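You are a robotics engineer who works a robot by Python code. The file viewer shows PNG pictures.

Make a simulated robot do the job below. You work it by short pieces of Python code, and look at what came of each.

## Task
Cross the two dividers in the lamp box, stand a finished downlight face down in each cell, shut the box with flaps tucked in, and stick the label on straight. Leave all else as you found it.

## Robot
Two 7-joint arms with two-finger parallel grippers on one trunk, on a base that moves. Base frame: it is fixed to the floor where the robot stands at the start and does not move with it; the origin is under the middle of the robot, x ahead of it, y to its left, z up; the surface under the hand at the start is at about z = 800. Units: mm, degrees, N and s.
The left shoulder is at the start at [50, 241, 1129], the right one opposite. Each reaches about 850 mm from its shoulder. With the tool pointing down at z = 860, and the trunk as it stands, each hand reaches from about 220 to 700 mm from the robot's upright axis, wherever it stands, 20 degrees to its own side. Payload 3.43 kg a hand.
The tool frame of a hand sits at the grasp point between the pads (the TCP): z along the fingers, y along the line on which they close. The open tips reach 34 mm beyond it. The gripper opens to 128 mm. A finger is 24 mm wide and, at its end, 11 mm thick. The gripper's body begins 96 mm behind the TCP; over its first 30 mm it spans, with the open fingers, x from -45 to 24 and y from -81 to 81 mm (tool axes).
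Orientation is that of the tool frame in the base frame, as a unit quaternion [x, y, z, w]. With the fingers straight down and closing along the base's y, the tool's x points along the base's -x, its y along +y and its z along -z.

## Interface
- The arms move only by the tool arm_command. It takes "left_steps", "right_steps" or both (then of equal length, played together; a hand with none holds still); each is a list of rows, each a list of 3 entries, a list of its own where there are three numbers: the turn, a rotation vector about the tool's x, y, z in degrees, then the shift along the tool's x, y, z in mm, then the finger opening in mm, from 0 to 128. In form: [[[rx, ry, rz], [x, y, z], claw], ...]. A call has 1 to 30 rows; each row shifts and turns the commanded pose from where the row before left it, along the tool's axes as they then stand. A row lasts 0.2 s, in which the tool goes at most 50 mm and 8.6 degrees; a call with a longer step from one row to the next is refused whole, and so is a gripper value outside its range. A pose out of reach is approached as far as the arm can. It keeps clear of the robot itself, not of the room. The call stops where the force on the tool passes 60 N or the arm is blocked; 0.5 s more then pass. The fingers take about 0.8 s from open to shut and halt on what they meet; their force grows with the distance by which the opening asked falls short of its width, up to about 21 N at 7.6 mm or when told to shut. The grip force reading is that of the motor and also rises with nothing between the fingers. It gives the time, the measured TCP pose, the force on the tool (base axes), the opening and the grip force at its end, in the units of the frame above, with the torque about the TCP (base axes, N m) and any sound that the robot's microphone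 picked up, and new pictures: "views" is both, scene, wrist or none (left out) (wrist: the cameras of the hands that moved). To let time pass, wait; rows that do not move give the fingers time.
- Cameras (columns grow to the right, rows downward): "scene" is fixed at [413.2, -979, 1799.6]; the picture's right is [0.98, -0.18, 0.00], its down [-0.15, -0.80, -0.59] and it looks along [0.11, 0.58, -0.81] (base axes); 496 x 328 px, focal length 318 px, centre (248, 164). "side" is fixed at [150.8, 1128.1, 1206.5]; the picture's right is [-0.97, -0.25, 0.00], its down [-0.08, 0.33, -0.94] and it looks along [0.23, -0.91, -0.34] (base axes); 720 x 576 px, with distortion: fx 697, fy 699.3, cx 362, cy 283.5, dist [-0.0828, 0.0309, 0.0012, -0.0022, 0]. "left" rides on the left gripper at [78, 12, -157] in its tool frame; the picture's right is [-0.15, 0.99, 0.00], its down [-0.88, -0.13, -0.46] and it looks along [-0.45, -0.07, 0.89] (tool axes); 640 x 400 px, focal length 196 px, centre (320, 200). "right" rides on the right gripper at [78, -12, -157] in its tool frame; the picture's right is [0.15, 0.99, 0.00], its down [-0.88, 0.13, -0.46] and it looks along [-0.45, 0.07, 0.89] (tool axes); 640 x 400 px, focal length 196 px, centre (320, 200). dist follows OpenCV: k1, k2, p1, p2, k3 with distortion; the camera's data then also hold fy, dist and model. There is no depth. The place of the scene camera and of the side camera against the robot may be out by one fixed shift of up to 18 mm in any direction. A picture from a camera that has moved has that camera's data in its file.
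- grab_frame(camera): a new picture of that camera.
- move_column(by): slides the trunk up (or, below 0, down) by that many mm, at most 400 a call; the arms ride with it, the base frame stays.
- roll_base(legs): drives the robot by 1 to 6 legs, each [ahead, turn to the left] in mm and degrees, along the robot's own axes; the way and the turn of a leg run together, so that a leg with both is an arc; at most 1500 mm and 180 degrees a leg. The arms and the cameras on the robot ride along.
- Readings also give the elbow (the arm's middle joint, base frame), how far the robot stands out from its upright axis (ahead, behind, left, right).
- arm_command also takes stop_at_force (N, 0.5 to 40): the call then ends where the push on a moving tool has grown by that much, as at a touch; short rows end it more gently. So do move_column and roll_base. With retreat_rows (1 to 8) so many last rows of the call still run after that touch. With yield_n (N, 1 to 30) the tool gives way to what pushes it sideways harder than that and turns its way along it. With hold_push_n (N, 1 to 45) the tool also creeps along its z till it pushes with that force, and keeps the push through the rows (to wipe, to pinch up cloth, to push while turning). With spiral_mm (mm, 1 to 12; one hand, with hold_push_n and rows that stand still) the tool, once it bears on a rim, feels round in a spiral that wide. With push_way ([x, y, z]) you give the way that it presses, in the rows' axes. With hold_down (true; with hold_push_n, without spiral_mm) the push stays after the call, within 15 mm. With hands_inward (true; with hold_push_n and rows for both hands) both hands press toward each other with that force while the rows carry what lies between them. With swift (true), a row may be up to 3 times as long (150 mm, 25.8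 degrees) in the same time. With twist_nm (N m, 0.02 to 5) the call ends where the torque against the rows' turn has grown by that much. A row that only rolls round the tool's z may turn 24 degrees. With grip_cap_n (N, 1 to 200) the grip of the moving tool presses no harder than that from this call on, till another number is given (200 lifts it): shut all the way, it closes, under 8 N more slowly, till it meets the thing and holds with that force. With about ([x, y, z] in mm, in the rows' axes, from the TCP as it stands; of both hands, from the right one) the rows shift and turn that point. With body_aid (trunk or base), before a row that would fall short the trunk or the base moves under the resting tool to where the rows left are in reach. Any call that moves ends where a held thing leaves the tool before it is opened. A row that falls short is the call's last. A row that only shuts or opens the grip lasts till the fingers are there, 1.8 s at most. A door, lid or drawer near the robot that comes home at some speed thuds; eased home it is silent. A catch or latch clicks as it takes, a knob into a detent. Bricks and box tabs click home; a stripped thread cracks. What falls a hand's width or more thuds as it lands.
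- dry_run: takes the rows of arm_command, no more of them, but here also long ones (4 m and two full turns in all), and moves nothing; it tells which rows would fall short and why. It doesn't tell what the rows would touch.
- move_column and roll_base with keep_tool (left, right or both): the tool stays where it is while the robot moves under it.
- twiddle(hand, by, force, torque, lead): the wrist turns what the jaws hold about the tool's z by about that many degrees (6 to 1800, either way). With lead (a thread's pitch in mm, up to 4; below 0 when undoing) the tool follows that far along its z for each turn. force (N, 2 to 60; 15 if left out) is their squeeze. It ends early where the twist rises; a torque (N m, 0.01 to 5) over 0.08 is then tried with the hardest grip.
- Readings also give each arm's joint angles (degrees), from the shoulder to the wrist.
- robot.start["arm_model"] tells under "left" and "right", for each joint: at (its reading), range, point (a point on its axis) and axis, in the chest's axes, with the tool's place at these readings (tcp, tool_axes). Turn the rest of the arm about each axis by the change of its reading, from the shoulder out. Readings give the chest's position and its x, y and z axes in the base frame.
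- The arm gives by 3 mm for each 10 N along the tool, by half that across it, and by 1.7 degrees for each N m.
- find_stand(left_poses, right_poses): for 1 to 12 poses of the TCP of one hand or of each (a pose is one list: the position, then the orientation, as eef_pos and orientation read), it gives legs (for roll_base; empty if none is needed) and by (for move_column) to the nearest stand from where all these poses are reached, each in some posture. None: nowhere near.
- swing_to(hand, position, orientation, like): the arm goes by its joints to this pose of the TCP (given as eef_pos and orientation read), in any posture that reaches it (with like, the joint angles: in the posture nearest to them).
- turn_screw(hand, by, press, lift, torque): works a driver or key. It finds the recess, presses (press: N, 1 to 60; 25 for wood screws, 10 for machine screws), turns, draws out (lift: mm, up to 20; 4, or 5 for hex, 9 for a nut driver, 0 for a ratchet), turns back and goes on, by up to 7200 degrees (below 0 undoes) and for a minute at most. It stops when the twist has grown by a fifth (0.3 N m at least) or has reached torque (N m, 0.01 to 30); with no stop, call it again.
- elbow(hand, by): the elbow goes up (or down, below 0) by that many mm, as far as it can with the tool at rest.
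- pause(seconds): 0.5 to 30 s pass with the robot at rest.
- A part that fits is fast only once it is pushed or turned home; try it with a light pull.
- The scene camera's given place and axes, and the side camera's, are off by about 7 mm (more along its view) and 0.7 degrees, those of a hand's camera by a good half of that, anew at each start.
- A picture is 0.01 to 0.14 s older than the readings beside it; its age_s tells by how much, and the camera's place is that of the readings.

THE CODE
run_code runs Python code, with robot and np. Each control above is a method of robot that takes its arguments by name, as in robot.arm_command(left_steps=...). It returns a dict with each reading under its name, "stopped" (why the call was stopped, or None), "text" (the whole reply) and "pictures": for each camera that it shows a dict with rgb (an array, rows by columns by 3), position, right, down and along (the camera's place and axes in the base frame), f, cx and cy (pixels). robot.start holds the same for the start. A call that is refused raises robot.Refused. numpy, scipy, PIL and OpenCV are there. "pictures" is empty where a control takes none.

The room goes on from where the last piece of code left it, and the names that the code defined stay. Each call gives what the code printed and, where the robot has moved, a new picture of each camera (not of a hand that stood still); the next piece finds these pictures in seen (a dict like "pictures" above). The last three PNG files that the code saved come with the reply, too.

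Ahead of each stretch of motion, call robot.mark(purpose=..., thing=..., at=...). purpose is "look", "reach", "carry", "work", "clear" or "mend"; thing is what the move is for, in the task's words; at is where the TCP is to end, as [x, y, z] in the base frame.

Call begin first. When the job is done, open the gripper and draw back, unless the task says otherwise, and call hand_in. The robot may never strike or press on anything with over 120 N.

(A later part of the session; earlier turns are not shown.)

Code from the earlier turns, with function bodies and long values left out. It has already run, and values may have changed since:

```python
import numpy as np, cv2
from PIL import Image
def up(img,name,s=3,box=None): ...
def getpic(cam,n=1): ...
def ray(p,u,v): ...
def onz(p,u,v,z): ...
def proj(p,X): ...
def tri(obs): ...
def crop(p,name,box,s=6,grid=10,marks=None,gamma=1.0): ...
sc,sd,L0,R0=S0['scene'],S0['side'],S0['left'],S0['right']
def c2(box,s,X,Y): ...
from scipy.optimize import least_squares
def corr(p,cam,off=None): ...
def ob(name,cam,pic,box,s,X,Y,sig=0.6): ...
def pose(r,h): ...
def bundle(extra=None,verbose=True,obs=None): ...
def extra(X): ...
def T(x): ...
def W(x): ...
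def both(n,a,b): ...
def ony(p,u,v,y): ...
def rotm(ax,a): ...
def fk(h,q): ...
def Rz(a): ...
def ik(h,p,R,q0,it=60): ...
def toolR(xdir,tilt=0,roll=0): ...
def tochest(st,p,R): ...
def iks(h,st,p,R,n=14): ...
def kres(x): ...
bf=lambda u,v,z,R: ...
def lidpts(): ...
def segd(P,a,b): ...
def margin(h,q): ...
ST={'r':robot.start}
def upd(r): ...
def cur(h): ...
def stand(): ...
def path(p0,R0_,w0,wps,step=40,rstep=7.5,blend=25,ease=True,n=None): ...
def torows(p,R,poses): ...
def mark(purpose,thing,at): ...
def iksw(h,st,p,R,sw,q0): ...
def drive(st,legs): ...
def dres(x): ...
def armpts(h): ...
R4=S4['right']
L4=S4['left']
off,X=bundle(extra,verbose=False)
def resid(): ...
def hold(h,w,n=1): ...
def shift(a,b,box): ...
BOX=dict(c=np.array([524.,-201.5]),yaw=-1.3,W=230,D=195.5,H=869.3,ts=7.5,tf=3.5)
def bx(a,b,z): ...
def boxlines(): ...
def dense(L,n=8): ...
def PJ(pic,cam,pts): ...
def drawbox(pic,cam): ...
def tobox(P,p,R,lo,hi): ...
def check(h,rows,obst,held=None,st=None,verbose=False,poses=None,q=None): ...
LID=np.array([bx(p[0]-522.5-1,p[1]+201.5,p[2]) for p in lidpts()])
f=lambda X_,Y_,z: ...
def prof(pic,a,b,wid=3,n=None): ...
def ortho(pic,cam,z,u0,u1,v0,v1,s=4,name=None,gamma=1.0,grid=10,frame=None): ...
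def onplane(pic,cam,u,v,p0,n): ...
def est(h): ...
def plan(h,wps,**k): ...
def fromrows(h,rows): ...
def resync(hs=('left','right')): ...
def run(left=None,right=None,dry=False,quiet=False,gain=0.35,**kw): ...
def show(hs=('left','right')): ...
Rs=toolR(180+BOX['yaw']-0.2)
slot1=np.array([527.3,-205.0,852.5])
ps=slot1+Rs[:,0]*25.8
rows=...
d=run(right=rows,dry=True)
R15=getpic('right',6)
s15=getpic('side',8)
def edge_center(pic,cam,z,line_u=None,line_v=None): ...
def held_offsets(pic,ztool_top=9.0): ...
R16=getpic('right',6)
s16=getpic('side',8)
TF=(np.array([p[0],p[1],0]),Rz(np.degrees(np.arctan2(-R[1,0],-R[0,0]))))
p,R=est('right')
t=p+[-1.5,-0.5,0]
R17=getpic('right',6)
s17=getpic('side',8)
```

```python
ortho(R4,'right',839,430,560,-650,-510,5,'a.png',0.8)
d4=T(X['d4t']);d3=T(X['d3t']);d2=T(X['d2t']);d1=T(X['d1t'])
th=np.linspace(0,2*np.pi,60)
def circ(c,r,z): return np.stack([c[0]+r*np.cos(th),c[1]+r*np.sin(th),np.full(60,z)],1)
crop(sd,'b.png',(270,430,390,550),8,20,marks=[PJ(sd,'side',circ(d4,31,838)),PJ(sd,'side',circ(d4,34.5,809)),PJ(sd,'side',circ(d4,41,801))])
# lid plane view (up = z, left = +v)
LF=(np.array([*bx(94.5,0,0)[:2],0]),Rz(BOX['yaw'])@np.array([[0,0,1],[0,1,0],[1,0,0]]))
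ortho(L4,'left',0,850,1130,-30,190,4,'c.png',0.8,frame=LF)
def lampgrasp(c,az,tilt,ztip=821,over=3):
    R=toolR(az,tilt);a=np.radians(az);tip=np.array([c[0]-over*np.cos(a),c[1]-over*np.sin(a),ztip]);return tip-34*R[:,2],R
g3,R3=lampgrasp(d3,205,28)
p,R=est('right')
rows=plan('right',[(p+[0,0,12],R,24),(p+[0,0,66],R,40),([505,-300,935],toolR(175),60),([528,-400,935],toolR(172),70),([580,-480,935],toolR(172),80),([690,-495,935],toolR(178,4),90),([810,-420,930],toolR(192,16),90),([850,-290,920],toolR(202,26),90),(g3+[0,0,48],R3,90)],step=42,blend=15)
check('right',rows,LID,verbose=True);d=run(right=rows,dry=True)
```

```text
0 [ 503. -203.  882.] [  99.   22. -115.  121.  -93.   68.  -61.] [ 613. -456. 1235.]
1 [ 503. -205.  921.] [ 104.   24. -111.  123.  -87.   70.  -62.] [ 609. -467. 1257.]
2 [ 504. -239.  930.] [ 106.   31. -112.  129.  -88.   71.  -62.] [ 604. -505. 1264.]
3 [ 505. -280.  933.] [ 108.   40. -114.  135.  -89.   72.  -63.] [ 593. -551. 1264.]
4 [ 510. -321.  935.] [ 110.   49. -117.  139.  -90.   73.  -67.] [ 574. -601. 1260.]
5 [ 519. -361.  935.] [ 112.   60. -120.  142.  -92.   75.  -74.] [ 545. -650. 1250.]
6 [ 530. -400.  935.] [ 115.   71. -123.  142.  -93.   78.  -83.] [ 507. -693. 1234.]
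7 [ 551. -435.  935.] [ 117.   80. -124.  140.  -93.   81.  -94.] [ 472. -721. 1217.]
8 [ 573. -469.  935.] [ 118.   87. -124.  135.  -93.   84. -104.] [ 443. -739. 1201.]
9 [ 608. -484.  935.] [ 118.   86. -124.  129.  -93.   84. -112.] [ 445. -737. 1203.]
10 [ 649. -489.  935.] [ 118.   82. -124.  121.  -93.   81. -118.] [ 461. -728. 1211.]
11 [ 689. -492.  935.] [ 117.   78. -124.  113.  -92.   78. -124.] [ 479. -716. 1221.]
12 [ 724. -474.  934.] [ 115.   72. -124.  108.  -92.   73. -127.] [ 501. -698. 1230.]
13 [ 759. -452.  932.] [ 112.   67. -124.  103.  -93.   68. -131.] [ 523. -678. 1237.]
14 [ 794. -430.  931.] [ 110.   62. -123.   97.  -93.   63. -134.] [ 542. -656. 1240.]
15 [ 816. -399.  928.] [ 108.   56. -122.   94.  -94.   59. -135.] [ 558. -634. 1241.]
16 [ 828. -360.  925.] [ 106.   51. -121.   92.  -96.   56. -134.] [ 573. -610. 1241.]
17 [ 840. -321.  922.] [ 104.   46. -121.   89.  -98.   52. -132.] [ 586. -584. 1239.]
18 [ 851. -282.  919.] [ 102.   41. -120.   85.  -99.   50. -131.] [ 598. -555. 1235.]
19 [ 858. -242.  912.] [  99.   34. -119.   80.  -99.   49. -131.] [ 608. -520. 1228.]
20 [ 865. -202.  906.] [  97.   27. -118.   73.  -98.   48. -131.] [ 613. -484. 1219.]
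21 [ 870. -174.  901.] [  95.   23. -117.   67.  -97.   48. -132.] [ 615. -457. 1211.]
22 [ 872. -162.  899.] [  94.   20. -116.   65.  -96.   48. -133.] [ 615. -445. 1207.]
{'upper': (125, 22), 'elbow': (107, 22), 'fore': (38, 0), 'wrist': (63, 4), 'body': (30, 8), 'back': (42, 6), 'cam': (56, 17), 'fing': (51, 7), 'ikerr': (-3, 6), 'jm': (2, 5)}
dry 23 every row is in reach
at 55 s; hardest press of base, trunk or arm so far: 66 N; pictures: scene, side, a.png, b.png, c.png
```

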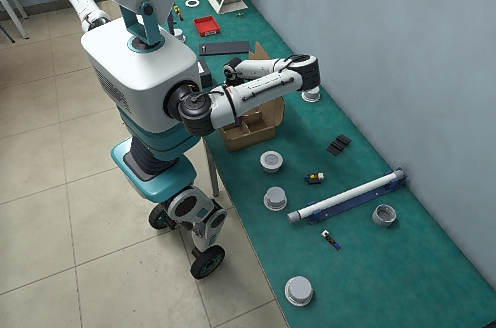

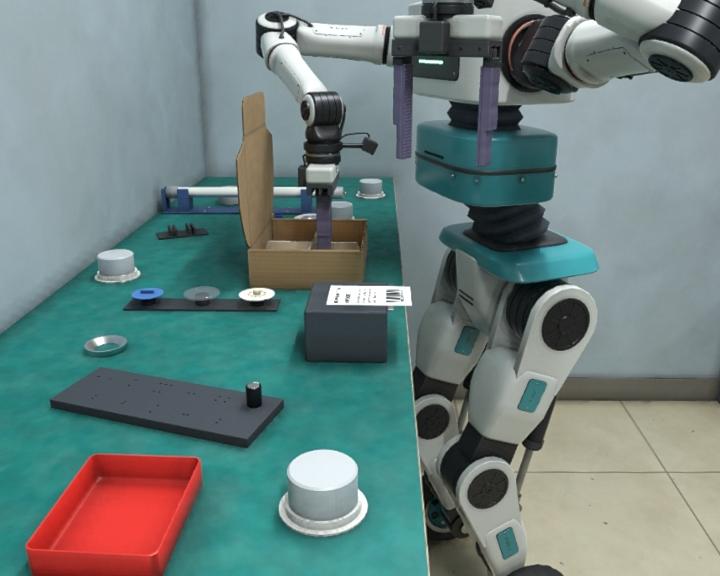

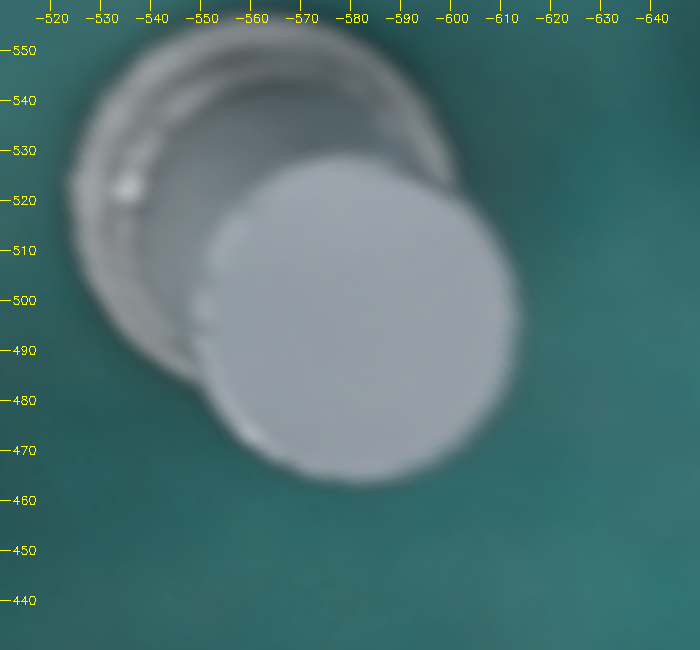

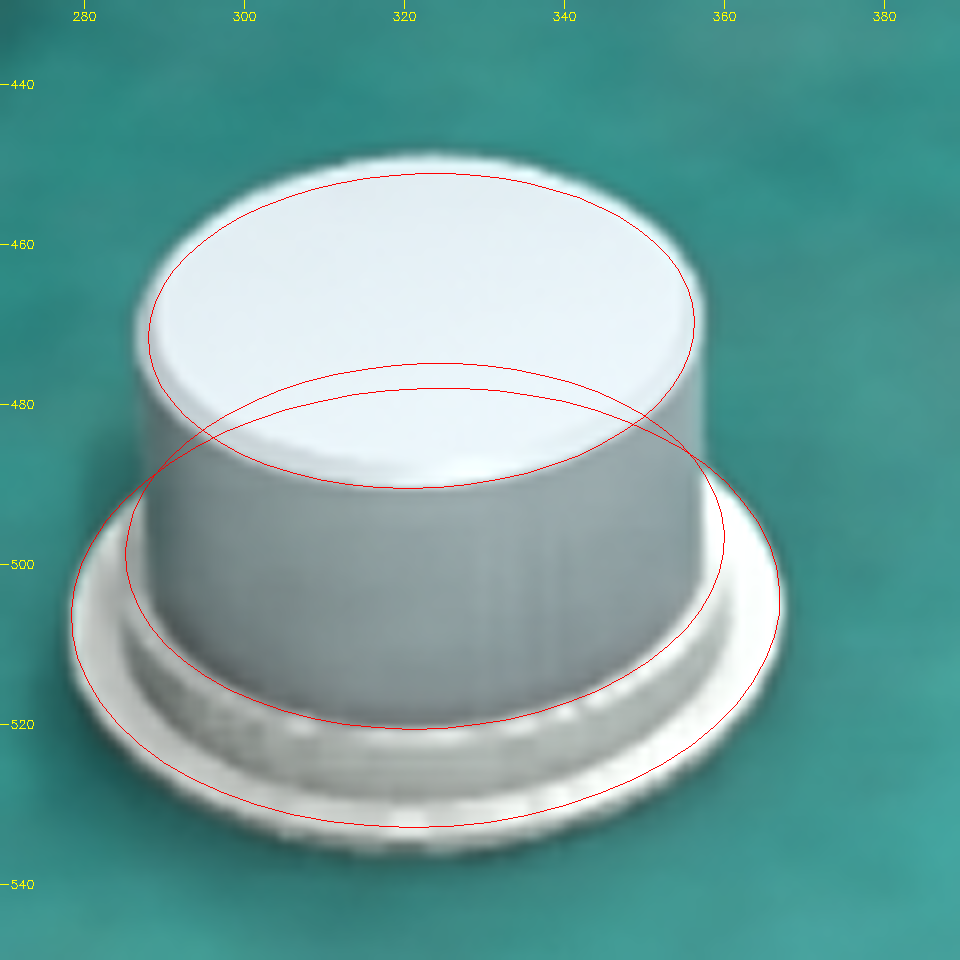

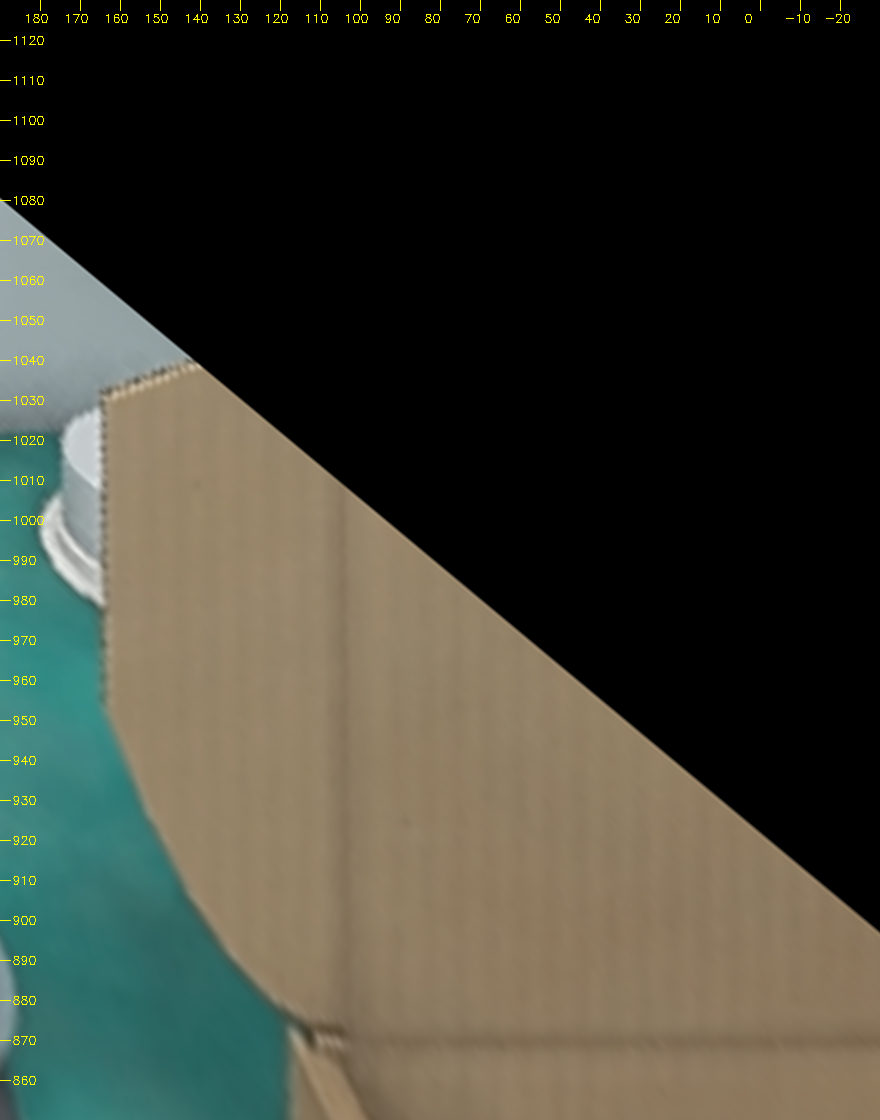

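```python
g3,R3=lampgrasp(d3,205,28,ztip=822)
p,R=est('right')
rows=plan('right',[(p+[0,0,12],R,24),(p+[0,0,66],R,40),([507,-300,935],toolR(175),60),([533,-400,935],toolR(172),70),([580,-480,935],toolR(172),80),([690,-495,935],toolR(178,4),90),([810,-420,930],toolR(192,16),90),([850,-290,920],toolR(202,26),90),(g3+[0,0,45],R3,90)],step=42,blend=15)
mark('clear','short divider',p+[0,0,66])
run(right=hold('right',16,1)+rows[:2],quiet=True)
R18=getpic('right',6)
mark('reach','downlight',g3)
rows=plan('right',[([507,-300,935],toolR(175),60),([533,-400,935],toolR(172),70),([580,-480,935],toolR(172),80),([690,-495,935],toolR(178,4),90),([810,-420,930],toolR(192,16),90),([850,-290,920],toolR(202,26),90),(g3+[0,0,45],R3,90)],step=42,blend=15)
check('right',rows,LID);print(cur('right')[0])
assert cur('right')[0][2]>912
r=run(right=rows)
R19=getpic('right',6)
ortho(R19,'right',839,820,950,-230,-90,6,'a.png',0.8)
ortho(R18,'right',852.5,410,640,-330,-70,5,'b.png',0.7)
```

```text
{'upper': (124, 20), 'elbow': (106, 20), 'fore': (42, 20), 'wrist': (61, 2), 'body': (25, 6), 'back': (38, 4), 'cam': (56, 15), 'fing': (51, 5), 'ikerr': (0, 20), 'jm': (2, 4)}
[ 502.5 -206.5  920.9]
right off plan [ 0.   0.2 -0.3] [ 0.1 -0.   0.1]
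t 61.3 stopped: None stand [ 175.2 -251.6   19.9 1193.5]
right p [ 871.5 -162.   896.7] z [0.426, 0.197, -0.883] x [-0.801, -0.371, -0.47] w 89.9 gf 0.0 F [0.4 0.5 0. ] M [0.01, -0.03, -0.03] q [93.1, 21.1, -114.3, 64.4, -98.0, 49.2, -133.4] el [ 615.5 -445.1 1198.3]
at 61 s; hardest press of base, trunk or arm so far: 66 N; pictures: scene, right, side, a.png, b.png
```

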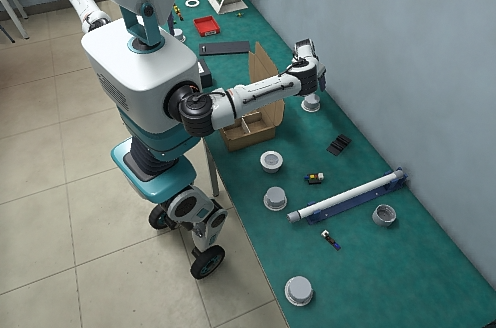

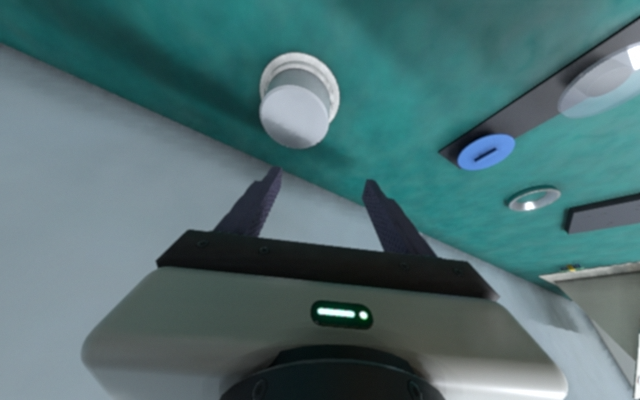

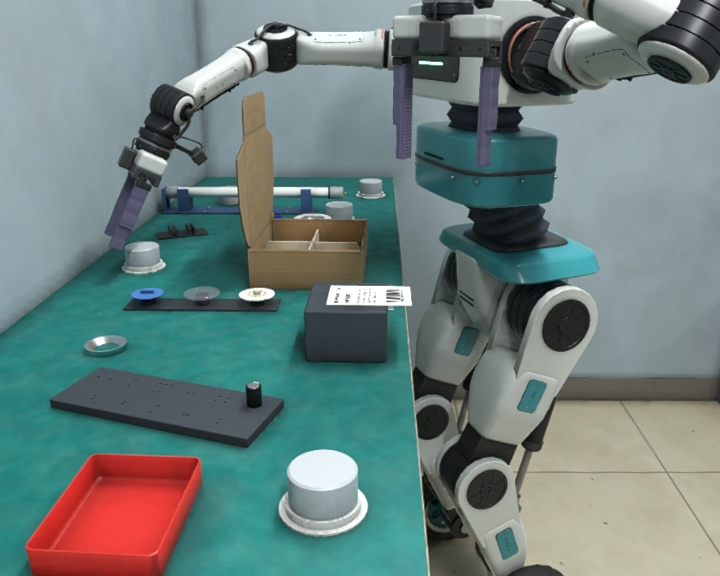

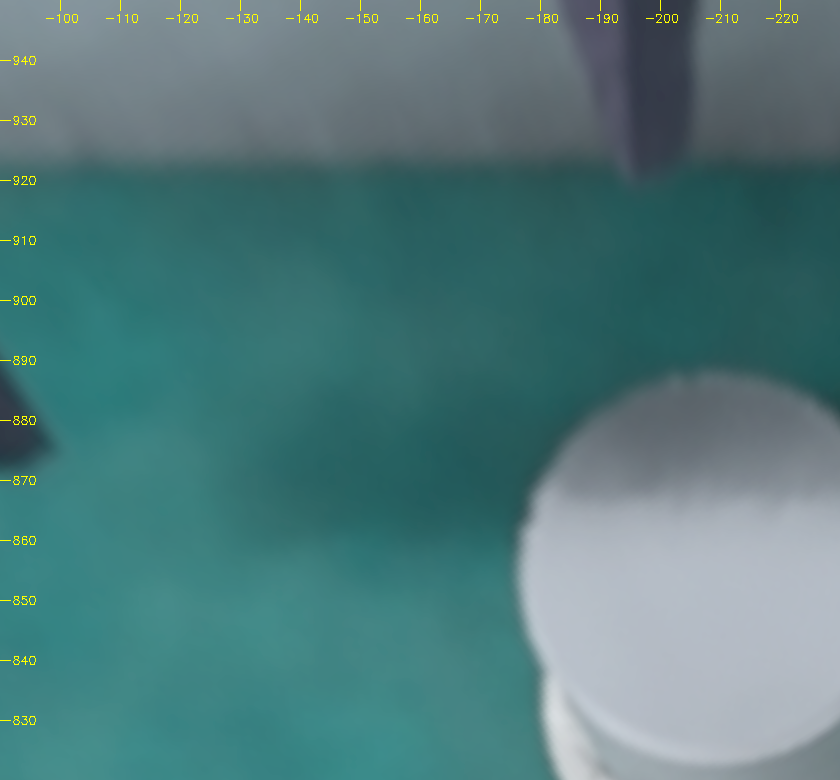

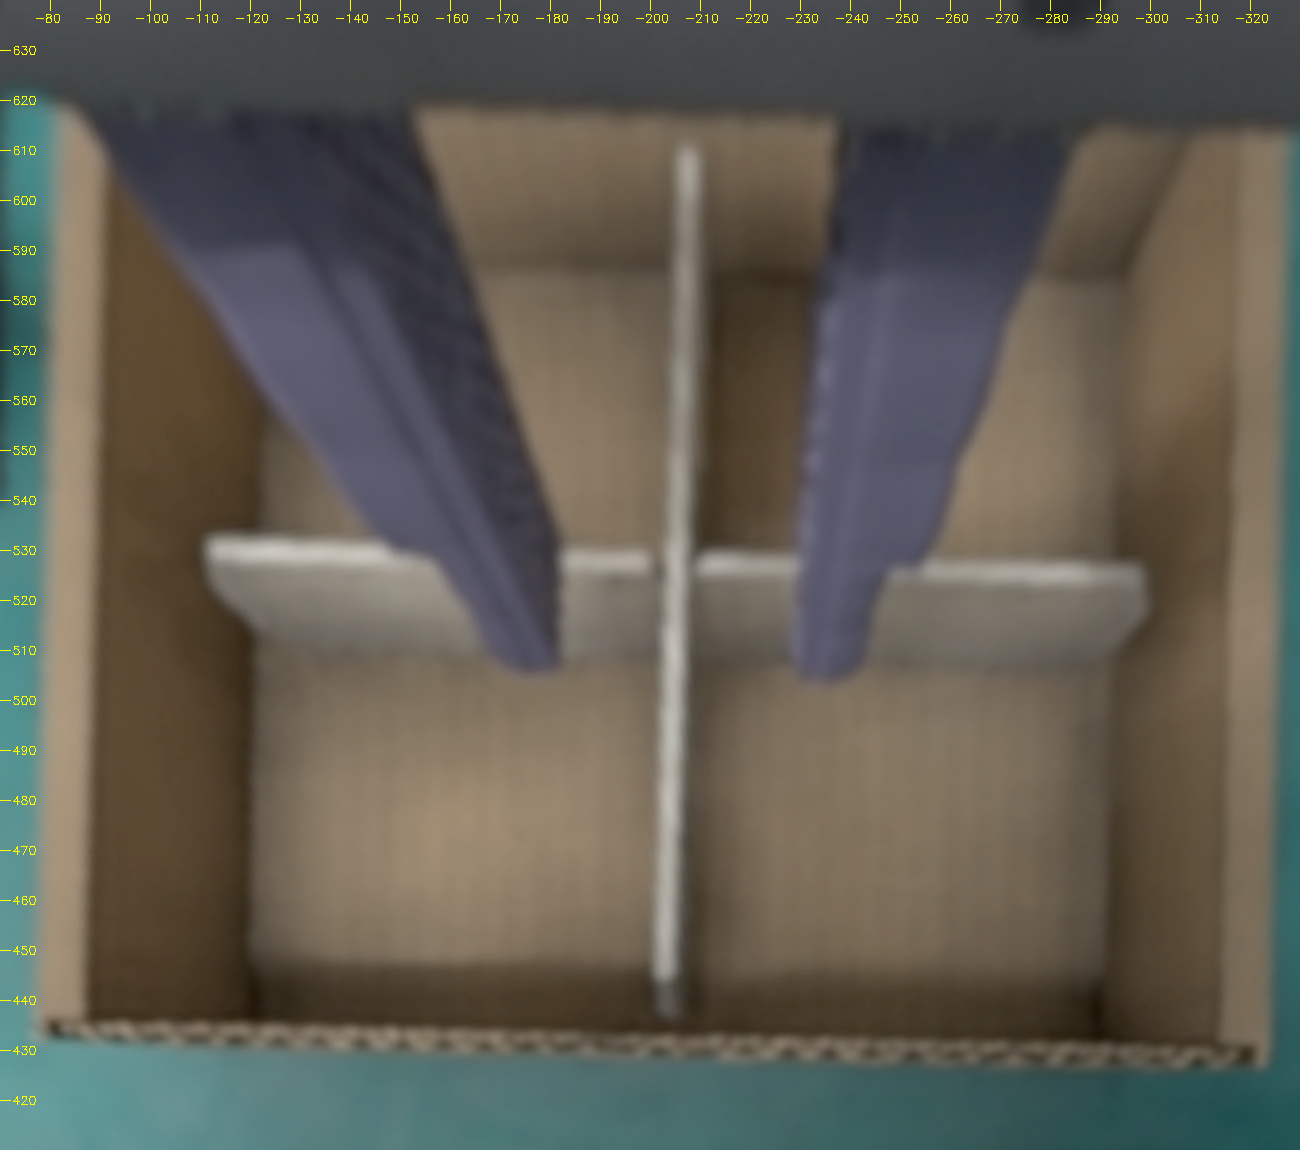

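```python
def fitlamp(pic,cam,c0,z=838.3,name=None,r0=32.2):
    c=np.array(c0[:2],float);im=cv2.GaussianBlur(pic['rgb'].astype(np.float32),(0,0),0.6)
    A=np.linspace(0,2*np.pi,120,endpoint=False)
    for it,wd in enumerate((7,4,3)):
        rs=np.arange(r0-wd,r0+wd,0.2);P=np.stack([c[0]+rs[None]*np.cos(A)[:,None],c[1]+rs[None]*np.sin(A)[:,None],np.full((120,len(rs)),z)],-1)
        uv=PJ(pic,cam,P.reshape(-1,3)).astype(np.float32).reshape(120,-1,2)
        v=cv2.remap(im,uv[...,0],uv[...,1],cv2.INTER_LINEAR)[...,0]
        g=-np.gradient(v,axis=1);k=g.argmax(1);s=g.max(1);E=P[np.arange(120),k,:2];ok=s>np.percentile(s,25)
        f=least_squares(lambda x:np.linalg.norm(E[ok]-x[:2],axis=1)-x[2],[*c,r0],loss='cauchy',f_scale=0.5);c=f.x[:2]
    if name: crop(pic,name,tuple(int(a) for a in (*(uv.reshape(-1,2).min(0)-25),*(uv.reshape(-1,2).max(0)+25))),6,20,marks=[PJ(pic,cam,circ(c,f.x[2],z))])
    print('lamp',c,'r %.1f'%f.x[2],'med res %.2f'%np.median(np.abs(f.fun)));return np.array([*c,z])
d3=fitlamp(R19,'right',[855.5,-209],name='a.png')
s19=getpic('side',6);c19=getpic('scene',6)
crop(s19,'b.png',(80,160,420,320),4,20,marks=[PJ(s19,'side',circ(d3,32,838)),PJ(s19,'side',circ(d1,32,838)),PJ(s19,'side',circ(d2,32,838))])
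print(ST['r']['text'])
```

```text
lamp [ 855.6 -208.9] r 32.7 med res 0.20
t: 61.3
left_eef_pos: [277.7, 221.5, 1096.6]
left_orientation: [-0.596, 0.803, 0.002, 0.002]
left_force: [-0.2, 0.1, 0.6]
left_moment: [0.02, 0.01, -0.02]
left_width: 100.0
left_finger_force: 0.0
left_joint angles: [119.0, 83.0, -87.0, 133.2, -64.9, 110.1, -85.1]
left_elbow: [12.6, 308.8, 1221.8]
right_eef_pos: [885.7, 36.7, 896.7]
right_orientation: [-0.314, 0.918, 0.078, 0.229]
right_force: [0.3, 0.6, 0.0]
right_moment: [0.01, -0.03, -0.03]
right_width: 89.9
right_finger_force: 0.0
right_joint angles: [93.1, 21.1, -114.3, 64.4, -98.0, 49.2, -133.4]
right_elbow: [699.3, -296.5, 1198.3]
right joints allow a turn about the tool's z of: [310.0, -30.0]
trunk travel left (down, up): [-367.0, 34.0]
robot x, y, heading: [227.9, -204.4, 32.8]
stands out: [716.0, 280.0, 609.0, 409.0]
chest position: [226.9, -206.1, 1193.5]
chest axes: [[0.8385, 0.545, 0.0], [-0.545, 0.8385, 0.0], [0.0, 0.0, 1.0]]
hardest press of base, trunk or arm so far: 66 N
stops so far: 1
at 61 s; hardest press of base, trunk or arm so far: 66 N; pictures: a.png, b.png
```

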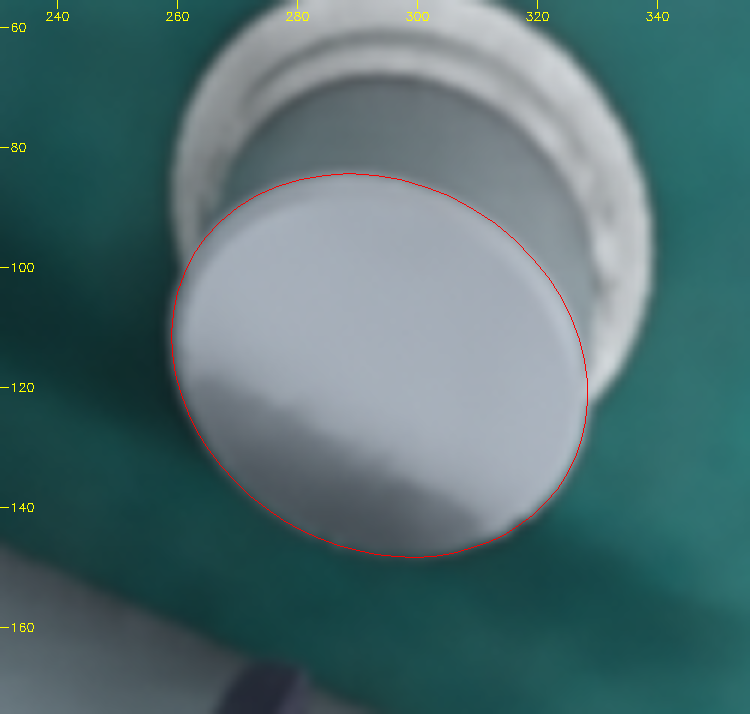

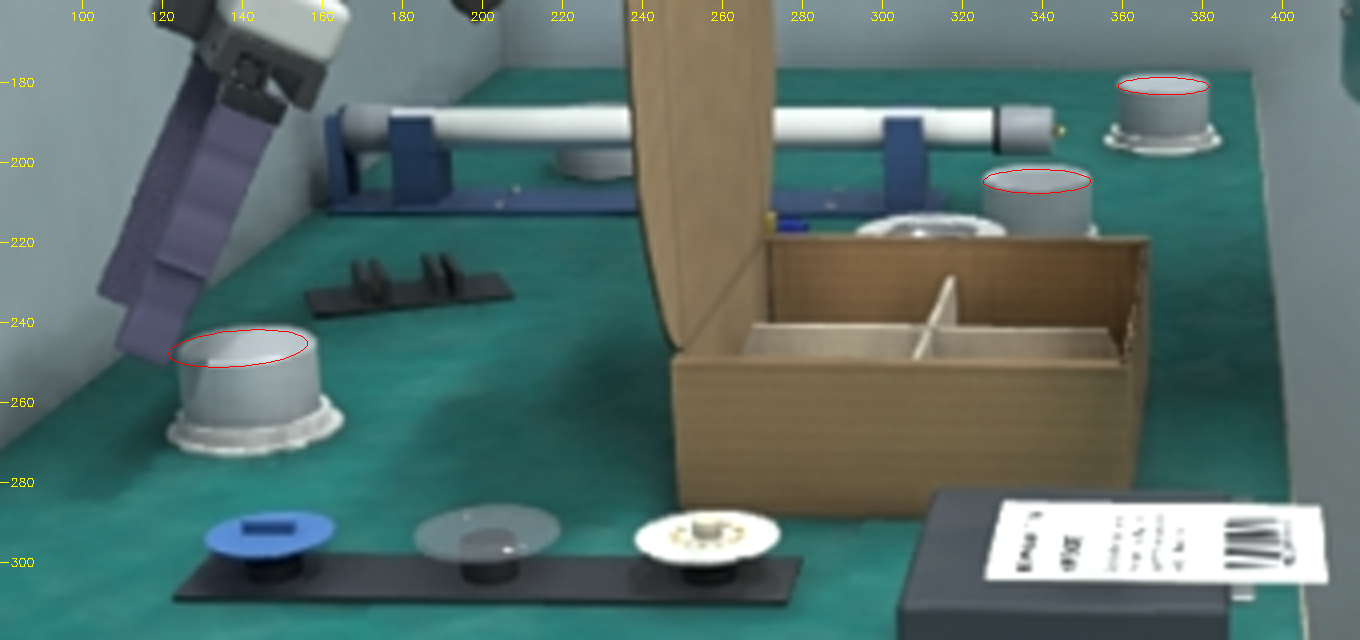

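```python
ds=fitlamp(s19,'side',[852,-210])
print(T(tri([(corr(s19,'side'),*PJ(s19,'side',ds)[0]),(corr(R19,'right'),*PJ(R19,'right',d3)[0])])[0]))
d3=np.array([852.5,-210.,838.3])
g3,R3=lampgrasp(d3,203,22,ztip=823)
mark('reach','downlight',g3)
rows=plan('right',[(g3+[0,0,30],R3,88)],step=25);check('right',rows,LID)
r=run(right=rows)
R20=getpic('right',6)
d3b=fitlamp(R20,'right',d3,name='a.png')
```

```text
lamp [ 852.8 -215. ] r 31.9 med res 0.99
[ 852.2 -209.6  840.7]
{'upper': (129, 0), 'elbow': (111, 0), 'fore': (43, 0), 'wrist': (92, 4), 'body': (113, 4), 'back': (154, 4), 'cam': (60, 4), 'fing': (155, 4), 'ikerr': (0, 4), 'jm': (31, 4)}
right off plan [ 0.3  0.6 -0.6] [-0.  -0.3  0.1]
t 62.8 stopped: None stand [ 175.2 -251.5   19.9 1193.5]
right p [ 843.8 -213.2  883.9] z [0.349, 0.149, -0.925] x [-0.852, -0.36, -0.38] w 88.0 gf 0.1 F [ 0.2  0.1 -0.2] M [0.01, 0.02, -0.02] q [94.5, 28.6, -115.3, 73.8, -96.7, 52.8, -131.9] el [ 613.2 -487.5 1207.1]
lamp [ 853.4 -209.4] r 32.3 med res 0.29
at 63 s; hardest press of base, trunk or arm so far: 66 N; pictures: scene, right, side, a.png
```

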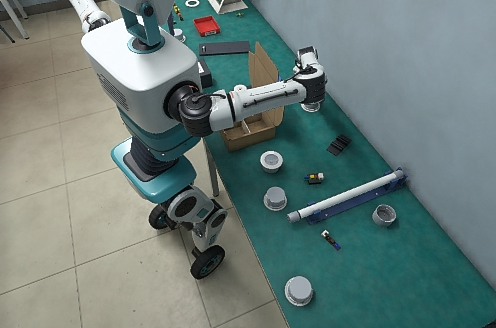

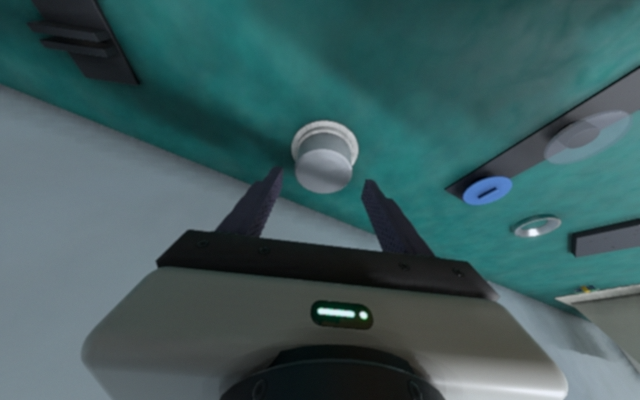

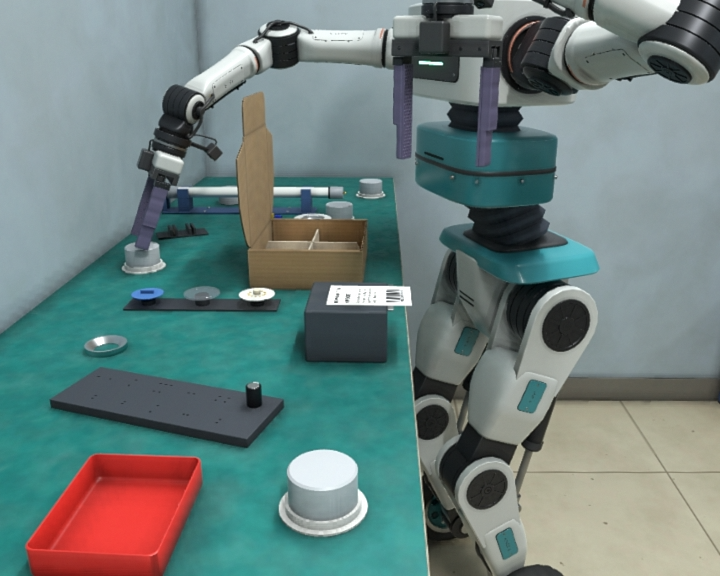

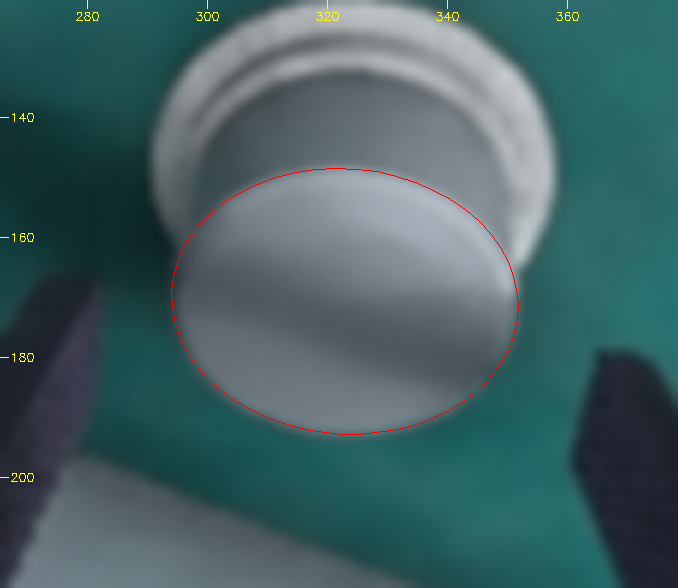

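```python
d3=np.array([852.8,-209.6,838.3])
g3,R3=lampgrasp(d3,203,22,ztip=823)
r=run(right=plan('right',[(g3,R3,80)],step=16)+hold('right',0,1))
R21=getpic('right',4);pg,Rgr=cur('right')
lampT=Rgr.T@(np.array([d3[0],d3[1],800.])-pg);lampT[1]=0;lampR=Rgr.T@[0,0,1.];print(lampT,lampR*100)
assert 58<r['right_width']<67
CC=np.array([527.3,-204.5,0])
def cell(fr,lr): return CC+Rz(BOX['yaw'])@[47 if fr>0 else -48.5,50.5*lr,0]+[0,0,803]
def placepose(c,tilt,lT):
    R=toolR(180+BOX['yaw'],tilt);return c-R@lT,R
pp,Rp=placepose(cell(1,-1),22,lampT);print(pp)
mark('carry','downlight',pp)
p,R=est('right')
r=run(right=plan('right',[(p+[0,0,30],R,0)],step=20))
R22=getpic('right',4)
a=crop(R21,None,(270,120,380,240),6,20);b=crop(R22,None,(270,120,380,240),6,20)
Image.fromarray(np.hstack([a,b])).save('a.png')
rows=plan('right',[([835,-330,915],toolR(198,22),0),([795,-440,935],toolR(190,22),0),([700,-485,945],toolR(182,22),0),([635,-470,950],toolR(179,22),0),([580,-380,950],Rp,0),([558,-310,945],Rp,0),(pp+[-3,0,80],Rp,0)],step=40)
check('right',rows,LID,held=([-50,-42,10],[42,42,70]),verbose=True);d=run(right=rows,dry=True)
```

```text
right off plan [ 1.   1.3 -1.2] [-0.   0.2 -0.3]
t 65.1 stopped: None stand [ 175.2 -251.6   19.9 1193.5]
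right p [ 844.9 -212.1  853.3] z [0.342, 0.145, -0.929] x [-0.853, -0.367, -0.371] w 63.1 gf 21.3 F [ 1.1 -0.5  0.4] M [0.01, -0.01, -0.02] q [91.1, 27.3, -115.7, 70.9, -97.6, 50.5, -132.6] el [ 616.4 -478.8 1190.4]
[12.1  0.  52.6] [-37.1  -0.1 -92.9]
[ 564.7 -255.8  856.3]
right off plan [-0.4  0.4  0.5] [-0.2  0.2 -0.2]
t 66.4 stopped: None stand [ 175.4 -251.6   19.9 1193.5]
right p [ 843.8 -212.6  884.6] z [0.34, 0.147, -0.929] x [-0.853, -0.367, -0.37] w 63.1 gf 20.8 F [-0.6  0.4 -2.3] M [-0.01, 0.04, 0.0] q [94.2, 28.6, -114.6, 73.3, -96.3, 53.5, -133.0] el [ 616.1 -485.3 1205.7]
0 [ 843. -232.  889.] [  95.   31. -115.   76.  -97.   54. -132.] [ 612. -505. 1210.]
1 [ 840. -270.  899.] [  98.   38. -116.   82.  -98.   54. -131.] [ 604. -539. 1219.]
2 [ 837. -307.  909.] [ 100.   44. -117.   87.  -99.   55. -131.] [ 593. -571. 1225.]
3 [ 829. -344.  918.] [ 102.   50. -118.   92. -100.   56. -131.] [ 579. -603. 1229.]
4 [ 817. -381.  924.] [ 105.   57. -119.   97. -102.   57. -129.] [ 560. -634. 1231.]
5 [ 803. -417.  931.] [ 107.   63. -120.  102. -103.   59. -129.] [ 538. -663. 1230.]
6 [ 781. -445.  936.] [ 110.   70. -121.  108. -105.   62. -127.] [ 513. -689. 1225.]
7 [ 747. -463.  940.] [ 112.   77. -122.  116. -109.   66. -122.] [ 487. -712. 1217.]
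8 [ 711. -478.  944.] [ 114.   83. -122.  124. -112.   71. -118.] [ 458. -731. 1206.]
9 [ 674. -479.  947.] [ 115.   88. -122.  132. -114.   75. -113.] [ 439. -741. 1197.]
10 [ 639. -466.  949.] [ 115.   88. -122.  140. -116.   79. -104.] [ 437. -742. 1196.]
11 [ 615. -438.  950.] [ 114.   82. -122.  142. -117.   81.  -94.] [ 464. -728. 1209.]
12 [ 595. -404.  950.] [ 113.   72. -121.  142. -116.   82.  -82.] [ 502. -699. 1227.]
13 [ 577. -369.  949.] [ 111.   61. -120.  142. -115.   83.  -70.] [ 542. -655. 1243.]
14 [ 565. -332.  947.] [ 109.   49. -117.  142. -113.   83.  -61.] [ 575. -601. 1254.]
15 [ 560. -294.  942.] [ 106.   39. -114.  141. -112.   84.  -55.] [ 596. -549. 1256.]
16 [ 561. -267.  938.] [ 105.   33. -113.  137. -111.   84.  -53.] [ 604. -518. 1254.]
17 [ 562. -256.  936.] [ 104.   31. -112.  135. -110.   84.  -53.] [ 606. -505. 1253.]
{'upper': (173, 0), 'elbow': (156, 0), 'fore': (61, 0), 'wrist': (66, 12), 'body': (18, 11), 'back': (31, 12), 'cam': (48, 4), 'fing': (16, 13), 'ikerr': (-41, 13), 'jm': (2, 11), 'held': (0, 12)}
dry 18 right hand would fall short: row 13, 14 (row 13: joint 4 at its end (1 is at the shoulder); short by 40.0 mm and 0.0 degrees; another posture of the arm reaches the last pose; with body_aid the robot looks for a place from which the rows are in reach)
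at 66 s; hardest press of base, trunk or arm so far: 66 N; pictures: scene, right, side, a.png
```

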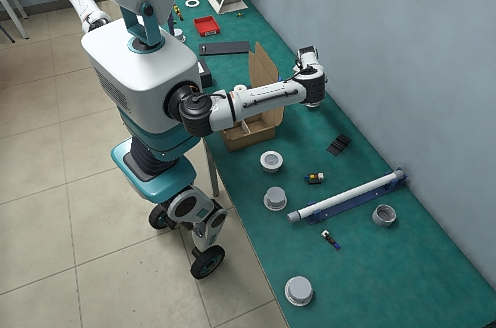

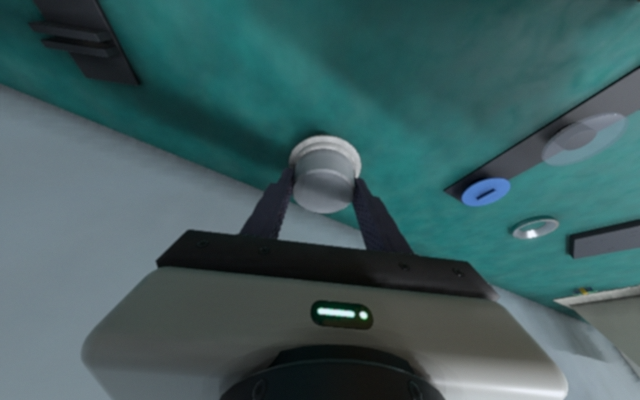

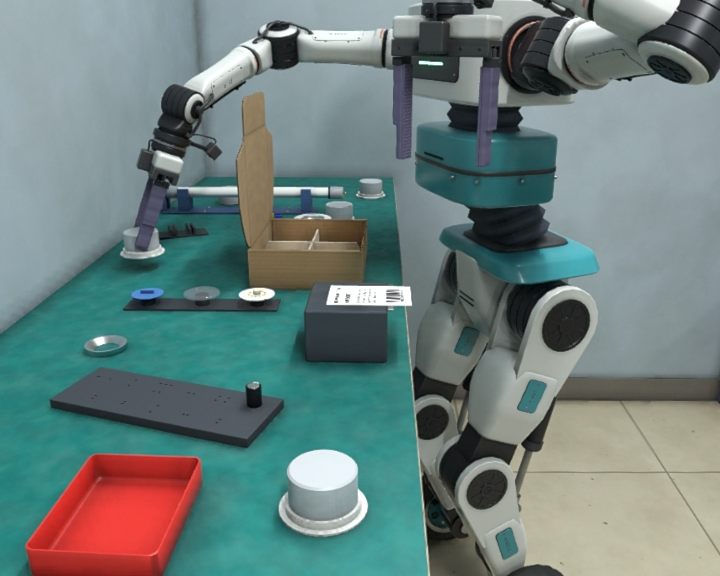

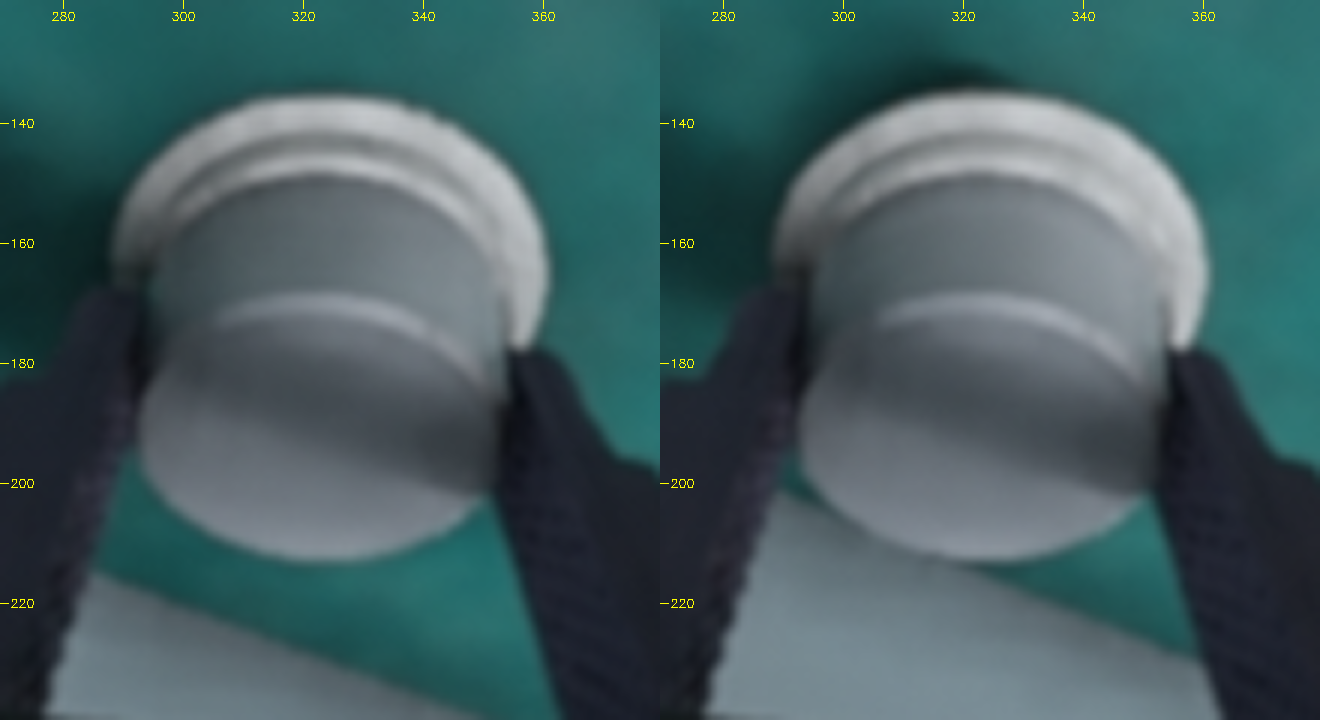

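```python
rows=plan('right',[([835,-330,915],toolR(196,20),0),([795,-440,938],toolR(186,13),0),([700,-492,952],toolR(178,4),0),([590,-482,955],toolR(173,0),0),([535,-405,955],toolR(173,0),0),([535,-320,950],toolR(177,7),0),(pp+[-8,-6,84],toolR(178.7,19),0),(pp+[-2,0,76],Rp,0)],step=40,blend=18)
held=([-36,-42,10],[52,42,70])
check('right',rows,LID,held=held);d=run(right=rows,dry=True)
```

```text
{'upper': (172, 0), 'elbow': (156, 0), 'fore': (61, 0), 'wrist': (56, 16), 'body': (28, 12), 'back': (39, 14), 'cam': (57, 2), 'fing': (33, 19), 'ikerr': (0, 19), 'jm': (2, 14), 'held': (0, 19)}
dry 20 every row is in reach
at 66 s; hardest press of base, trunk or arm so far: 66 N; pictures: scene, side
```

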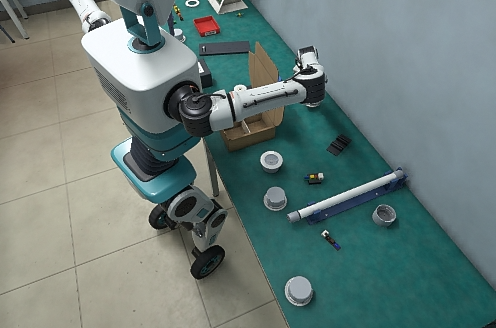

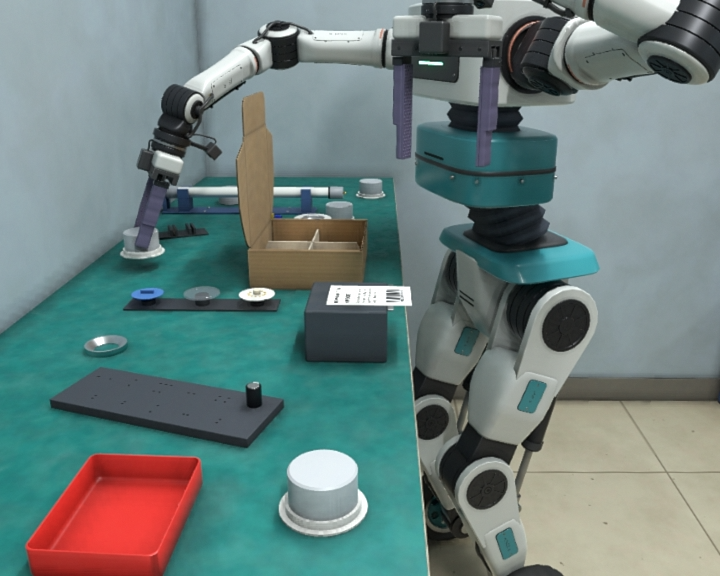

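```python
r=run(right=rows)
def lampnow(h,lT):
    p,R=cur(h);return p+R@lT
R23=getpic('right',6);s23=getpic('side',6)
c=lampnow('right',lampT);print(c)
def crosslines(z=852.5):
    Rb_=Rz(BOX['yaw']);return [dense([CC+Rb_@[0,-93,0]+[0,0,z],CC+Rb_@[0,93,0]+[0,0,z]]),dense([CC+Rb_@[-83,0,0]+[0,0,z],CC+Rb_@[83,0,0]+[0,0,z]])]
def overlay(pic,cam,extra=[]): return drawbox(pic,cam)[:2]+[drawbox(pic,cam)[3]]+[PJ(pic,cam,L) for L in crosslines()+extra]
crop(R23,'a.png',(200,0,520,240),4.6,20,marks=overlay(R23,'right',[circ(c,41.5,c[2]+1)]),gamma=0.7)
crop(s23,'b.png',(235,180,380,295),9,20,marks=overlay(s23,'side',[circ(c,41.5,c[2]+1)]))
```

```text
right off plan [-0.6 -0.6  2.1] [-0.2  0.1 -0.1]
t 71.0 stopped: None stand [ 175.4 -251.7   19.9 1195.5]
right p [ 562.1 -256.5  934.4] z [0.373, -0.004, -0.928] x [-0.928, 0.018, -0.373] w 63.3 gf 20.7 F [-0.2 -0.2 -2.1] M [0.01, 0.03, -0.01] q [108.2, 29.8, -117.2, 135.2, -109.9, 79.3, -51.3] el [ 606.1 -498.6 1274.7]
[ 570.5 -256.5  881.1]
at 71 s; hardest press of base, trunk or arm so far: 66 N; pictures: scene, right, side, a.png, b.png
```

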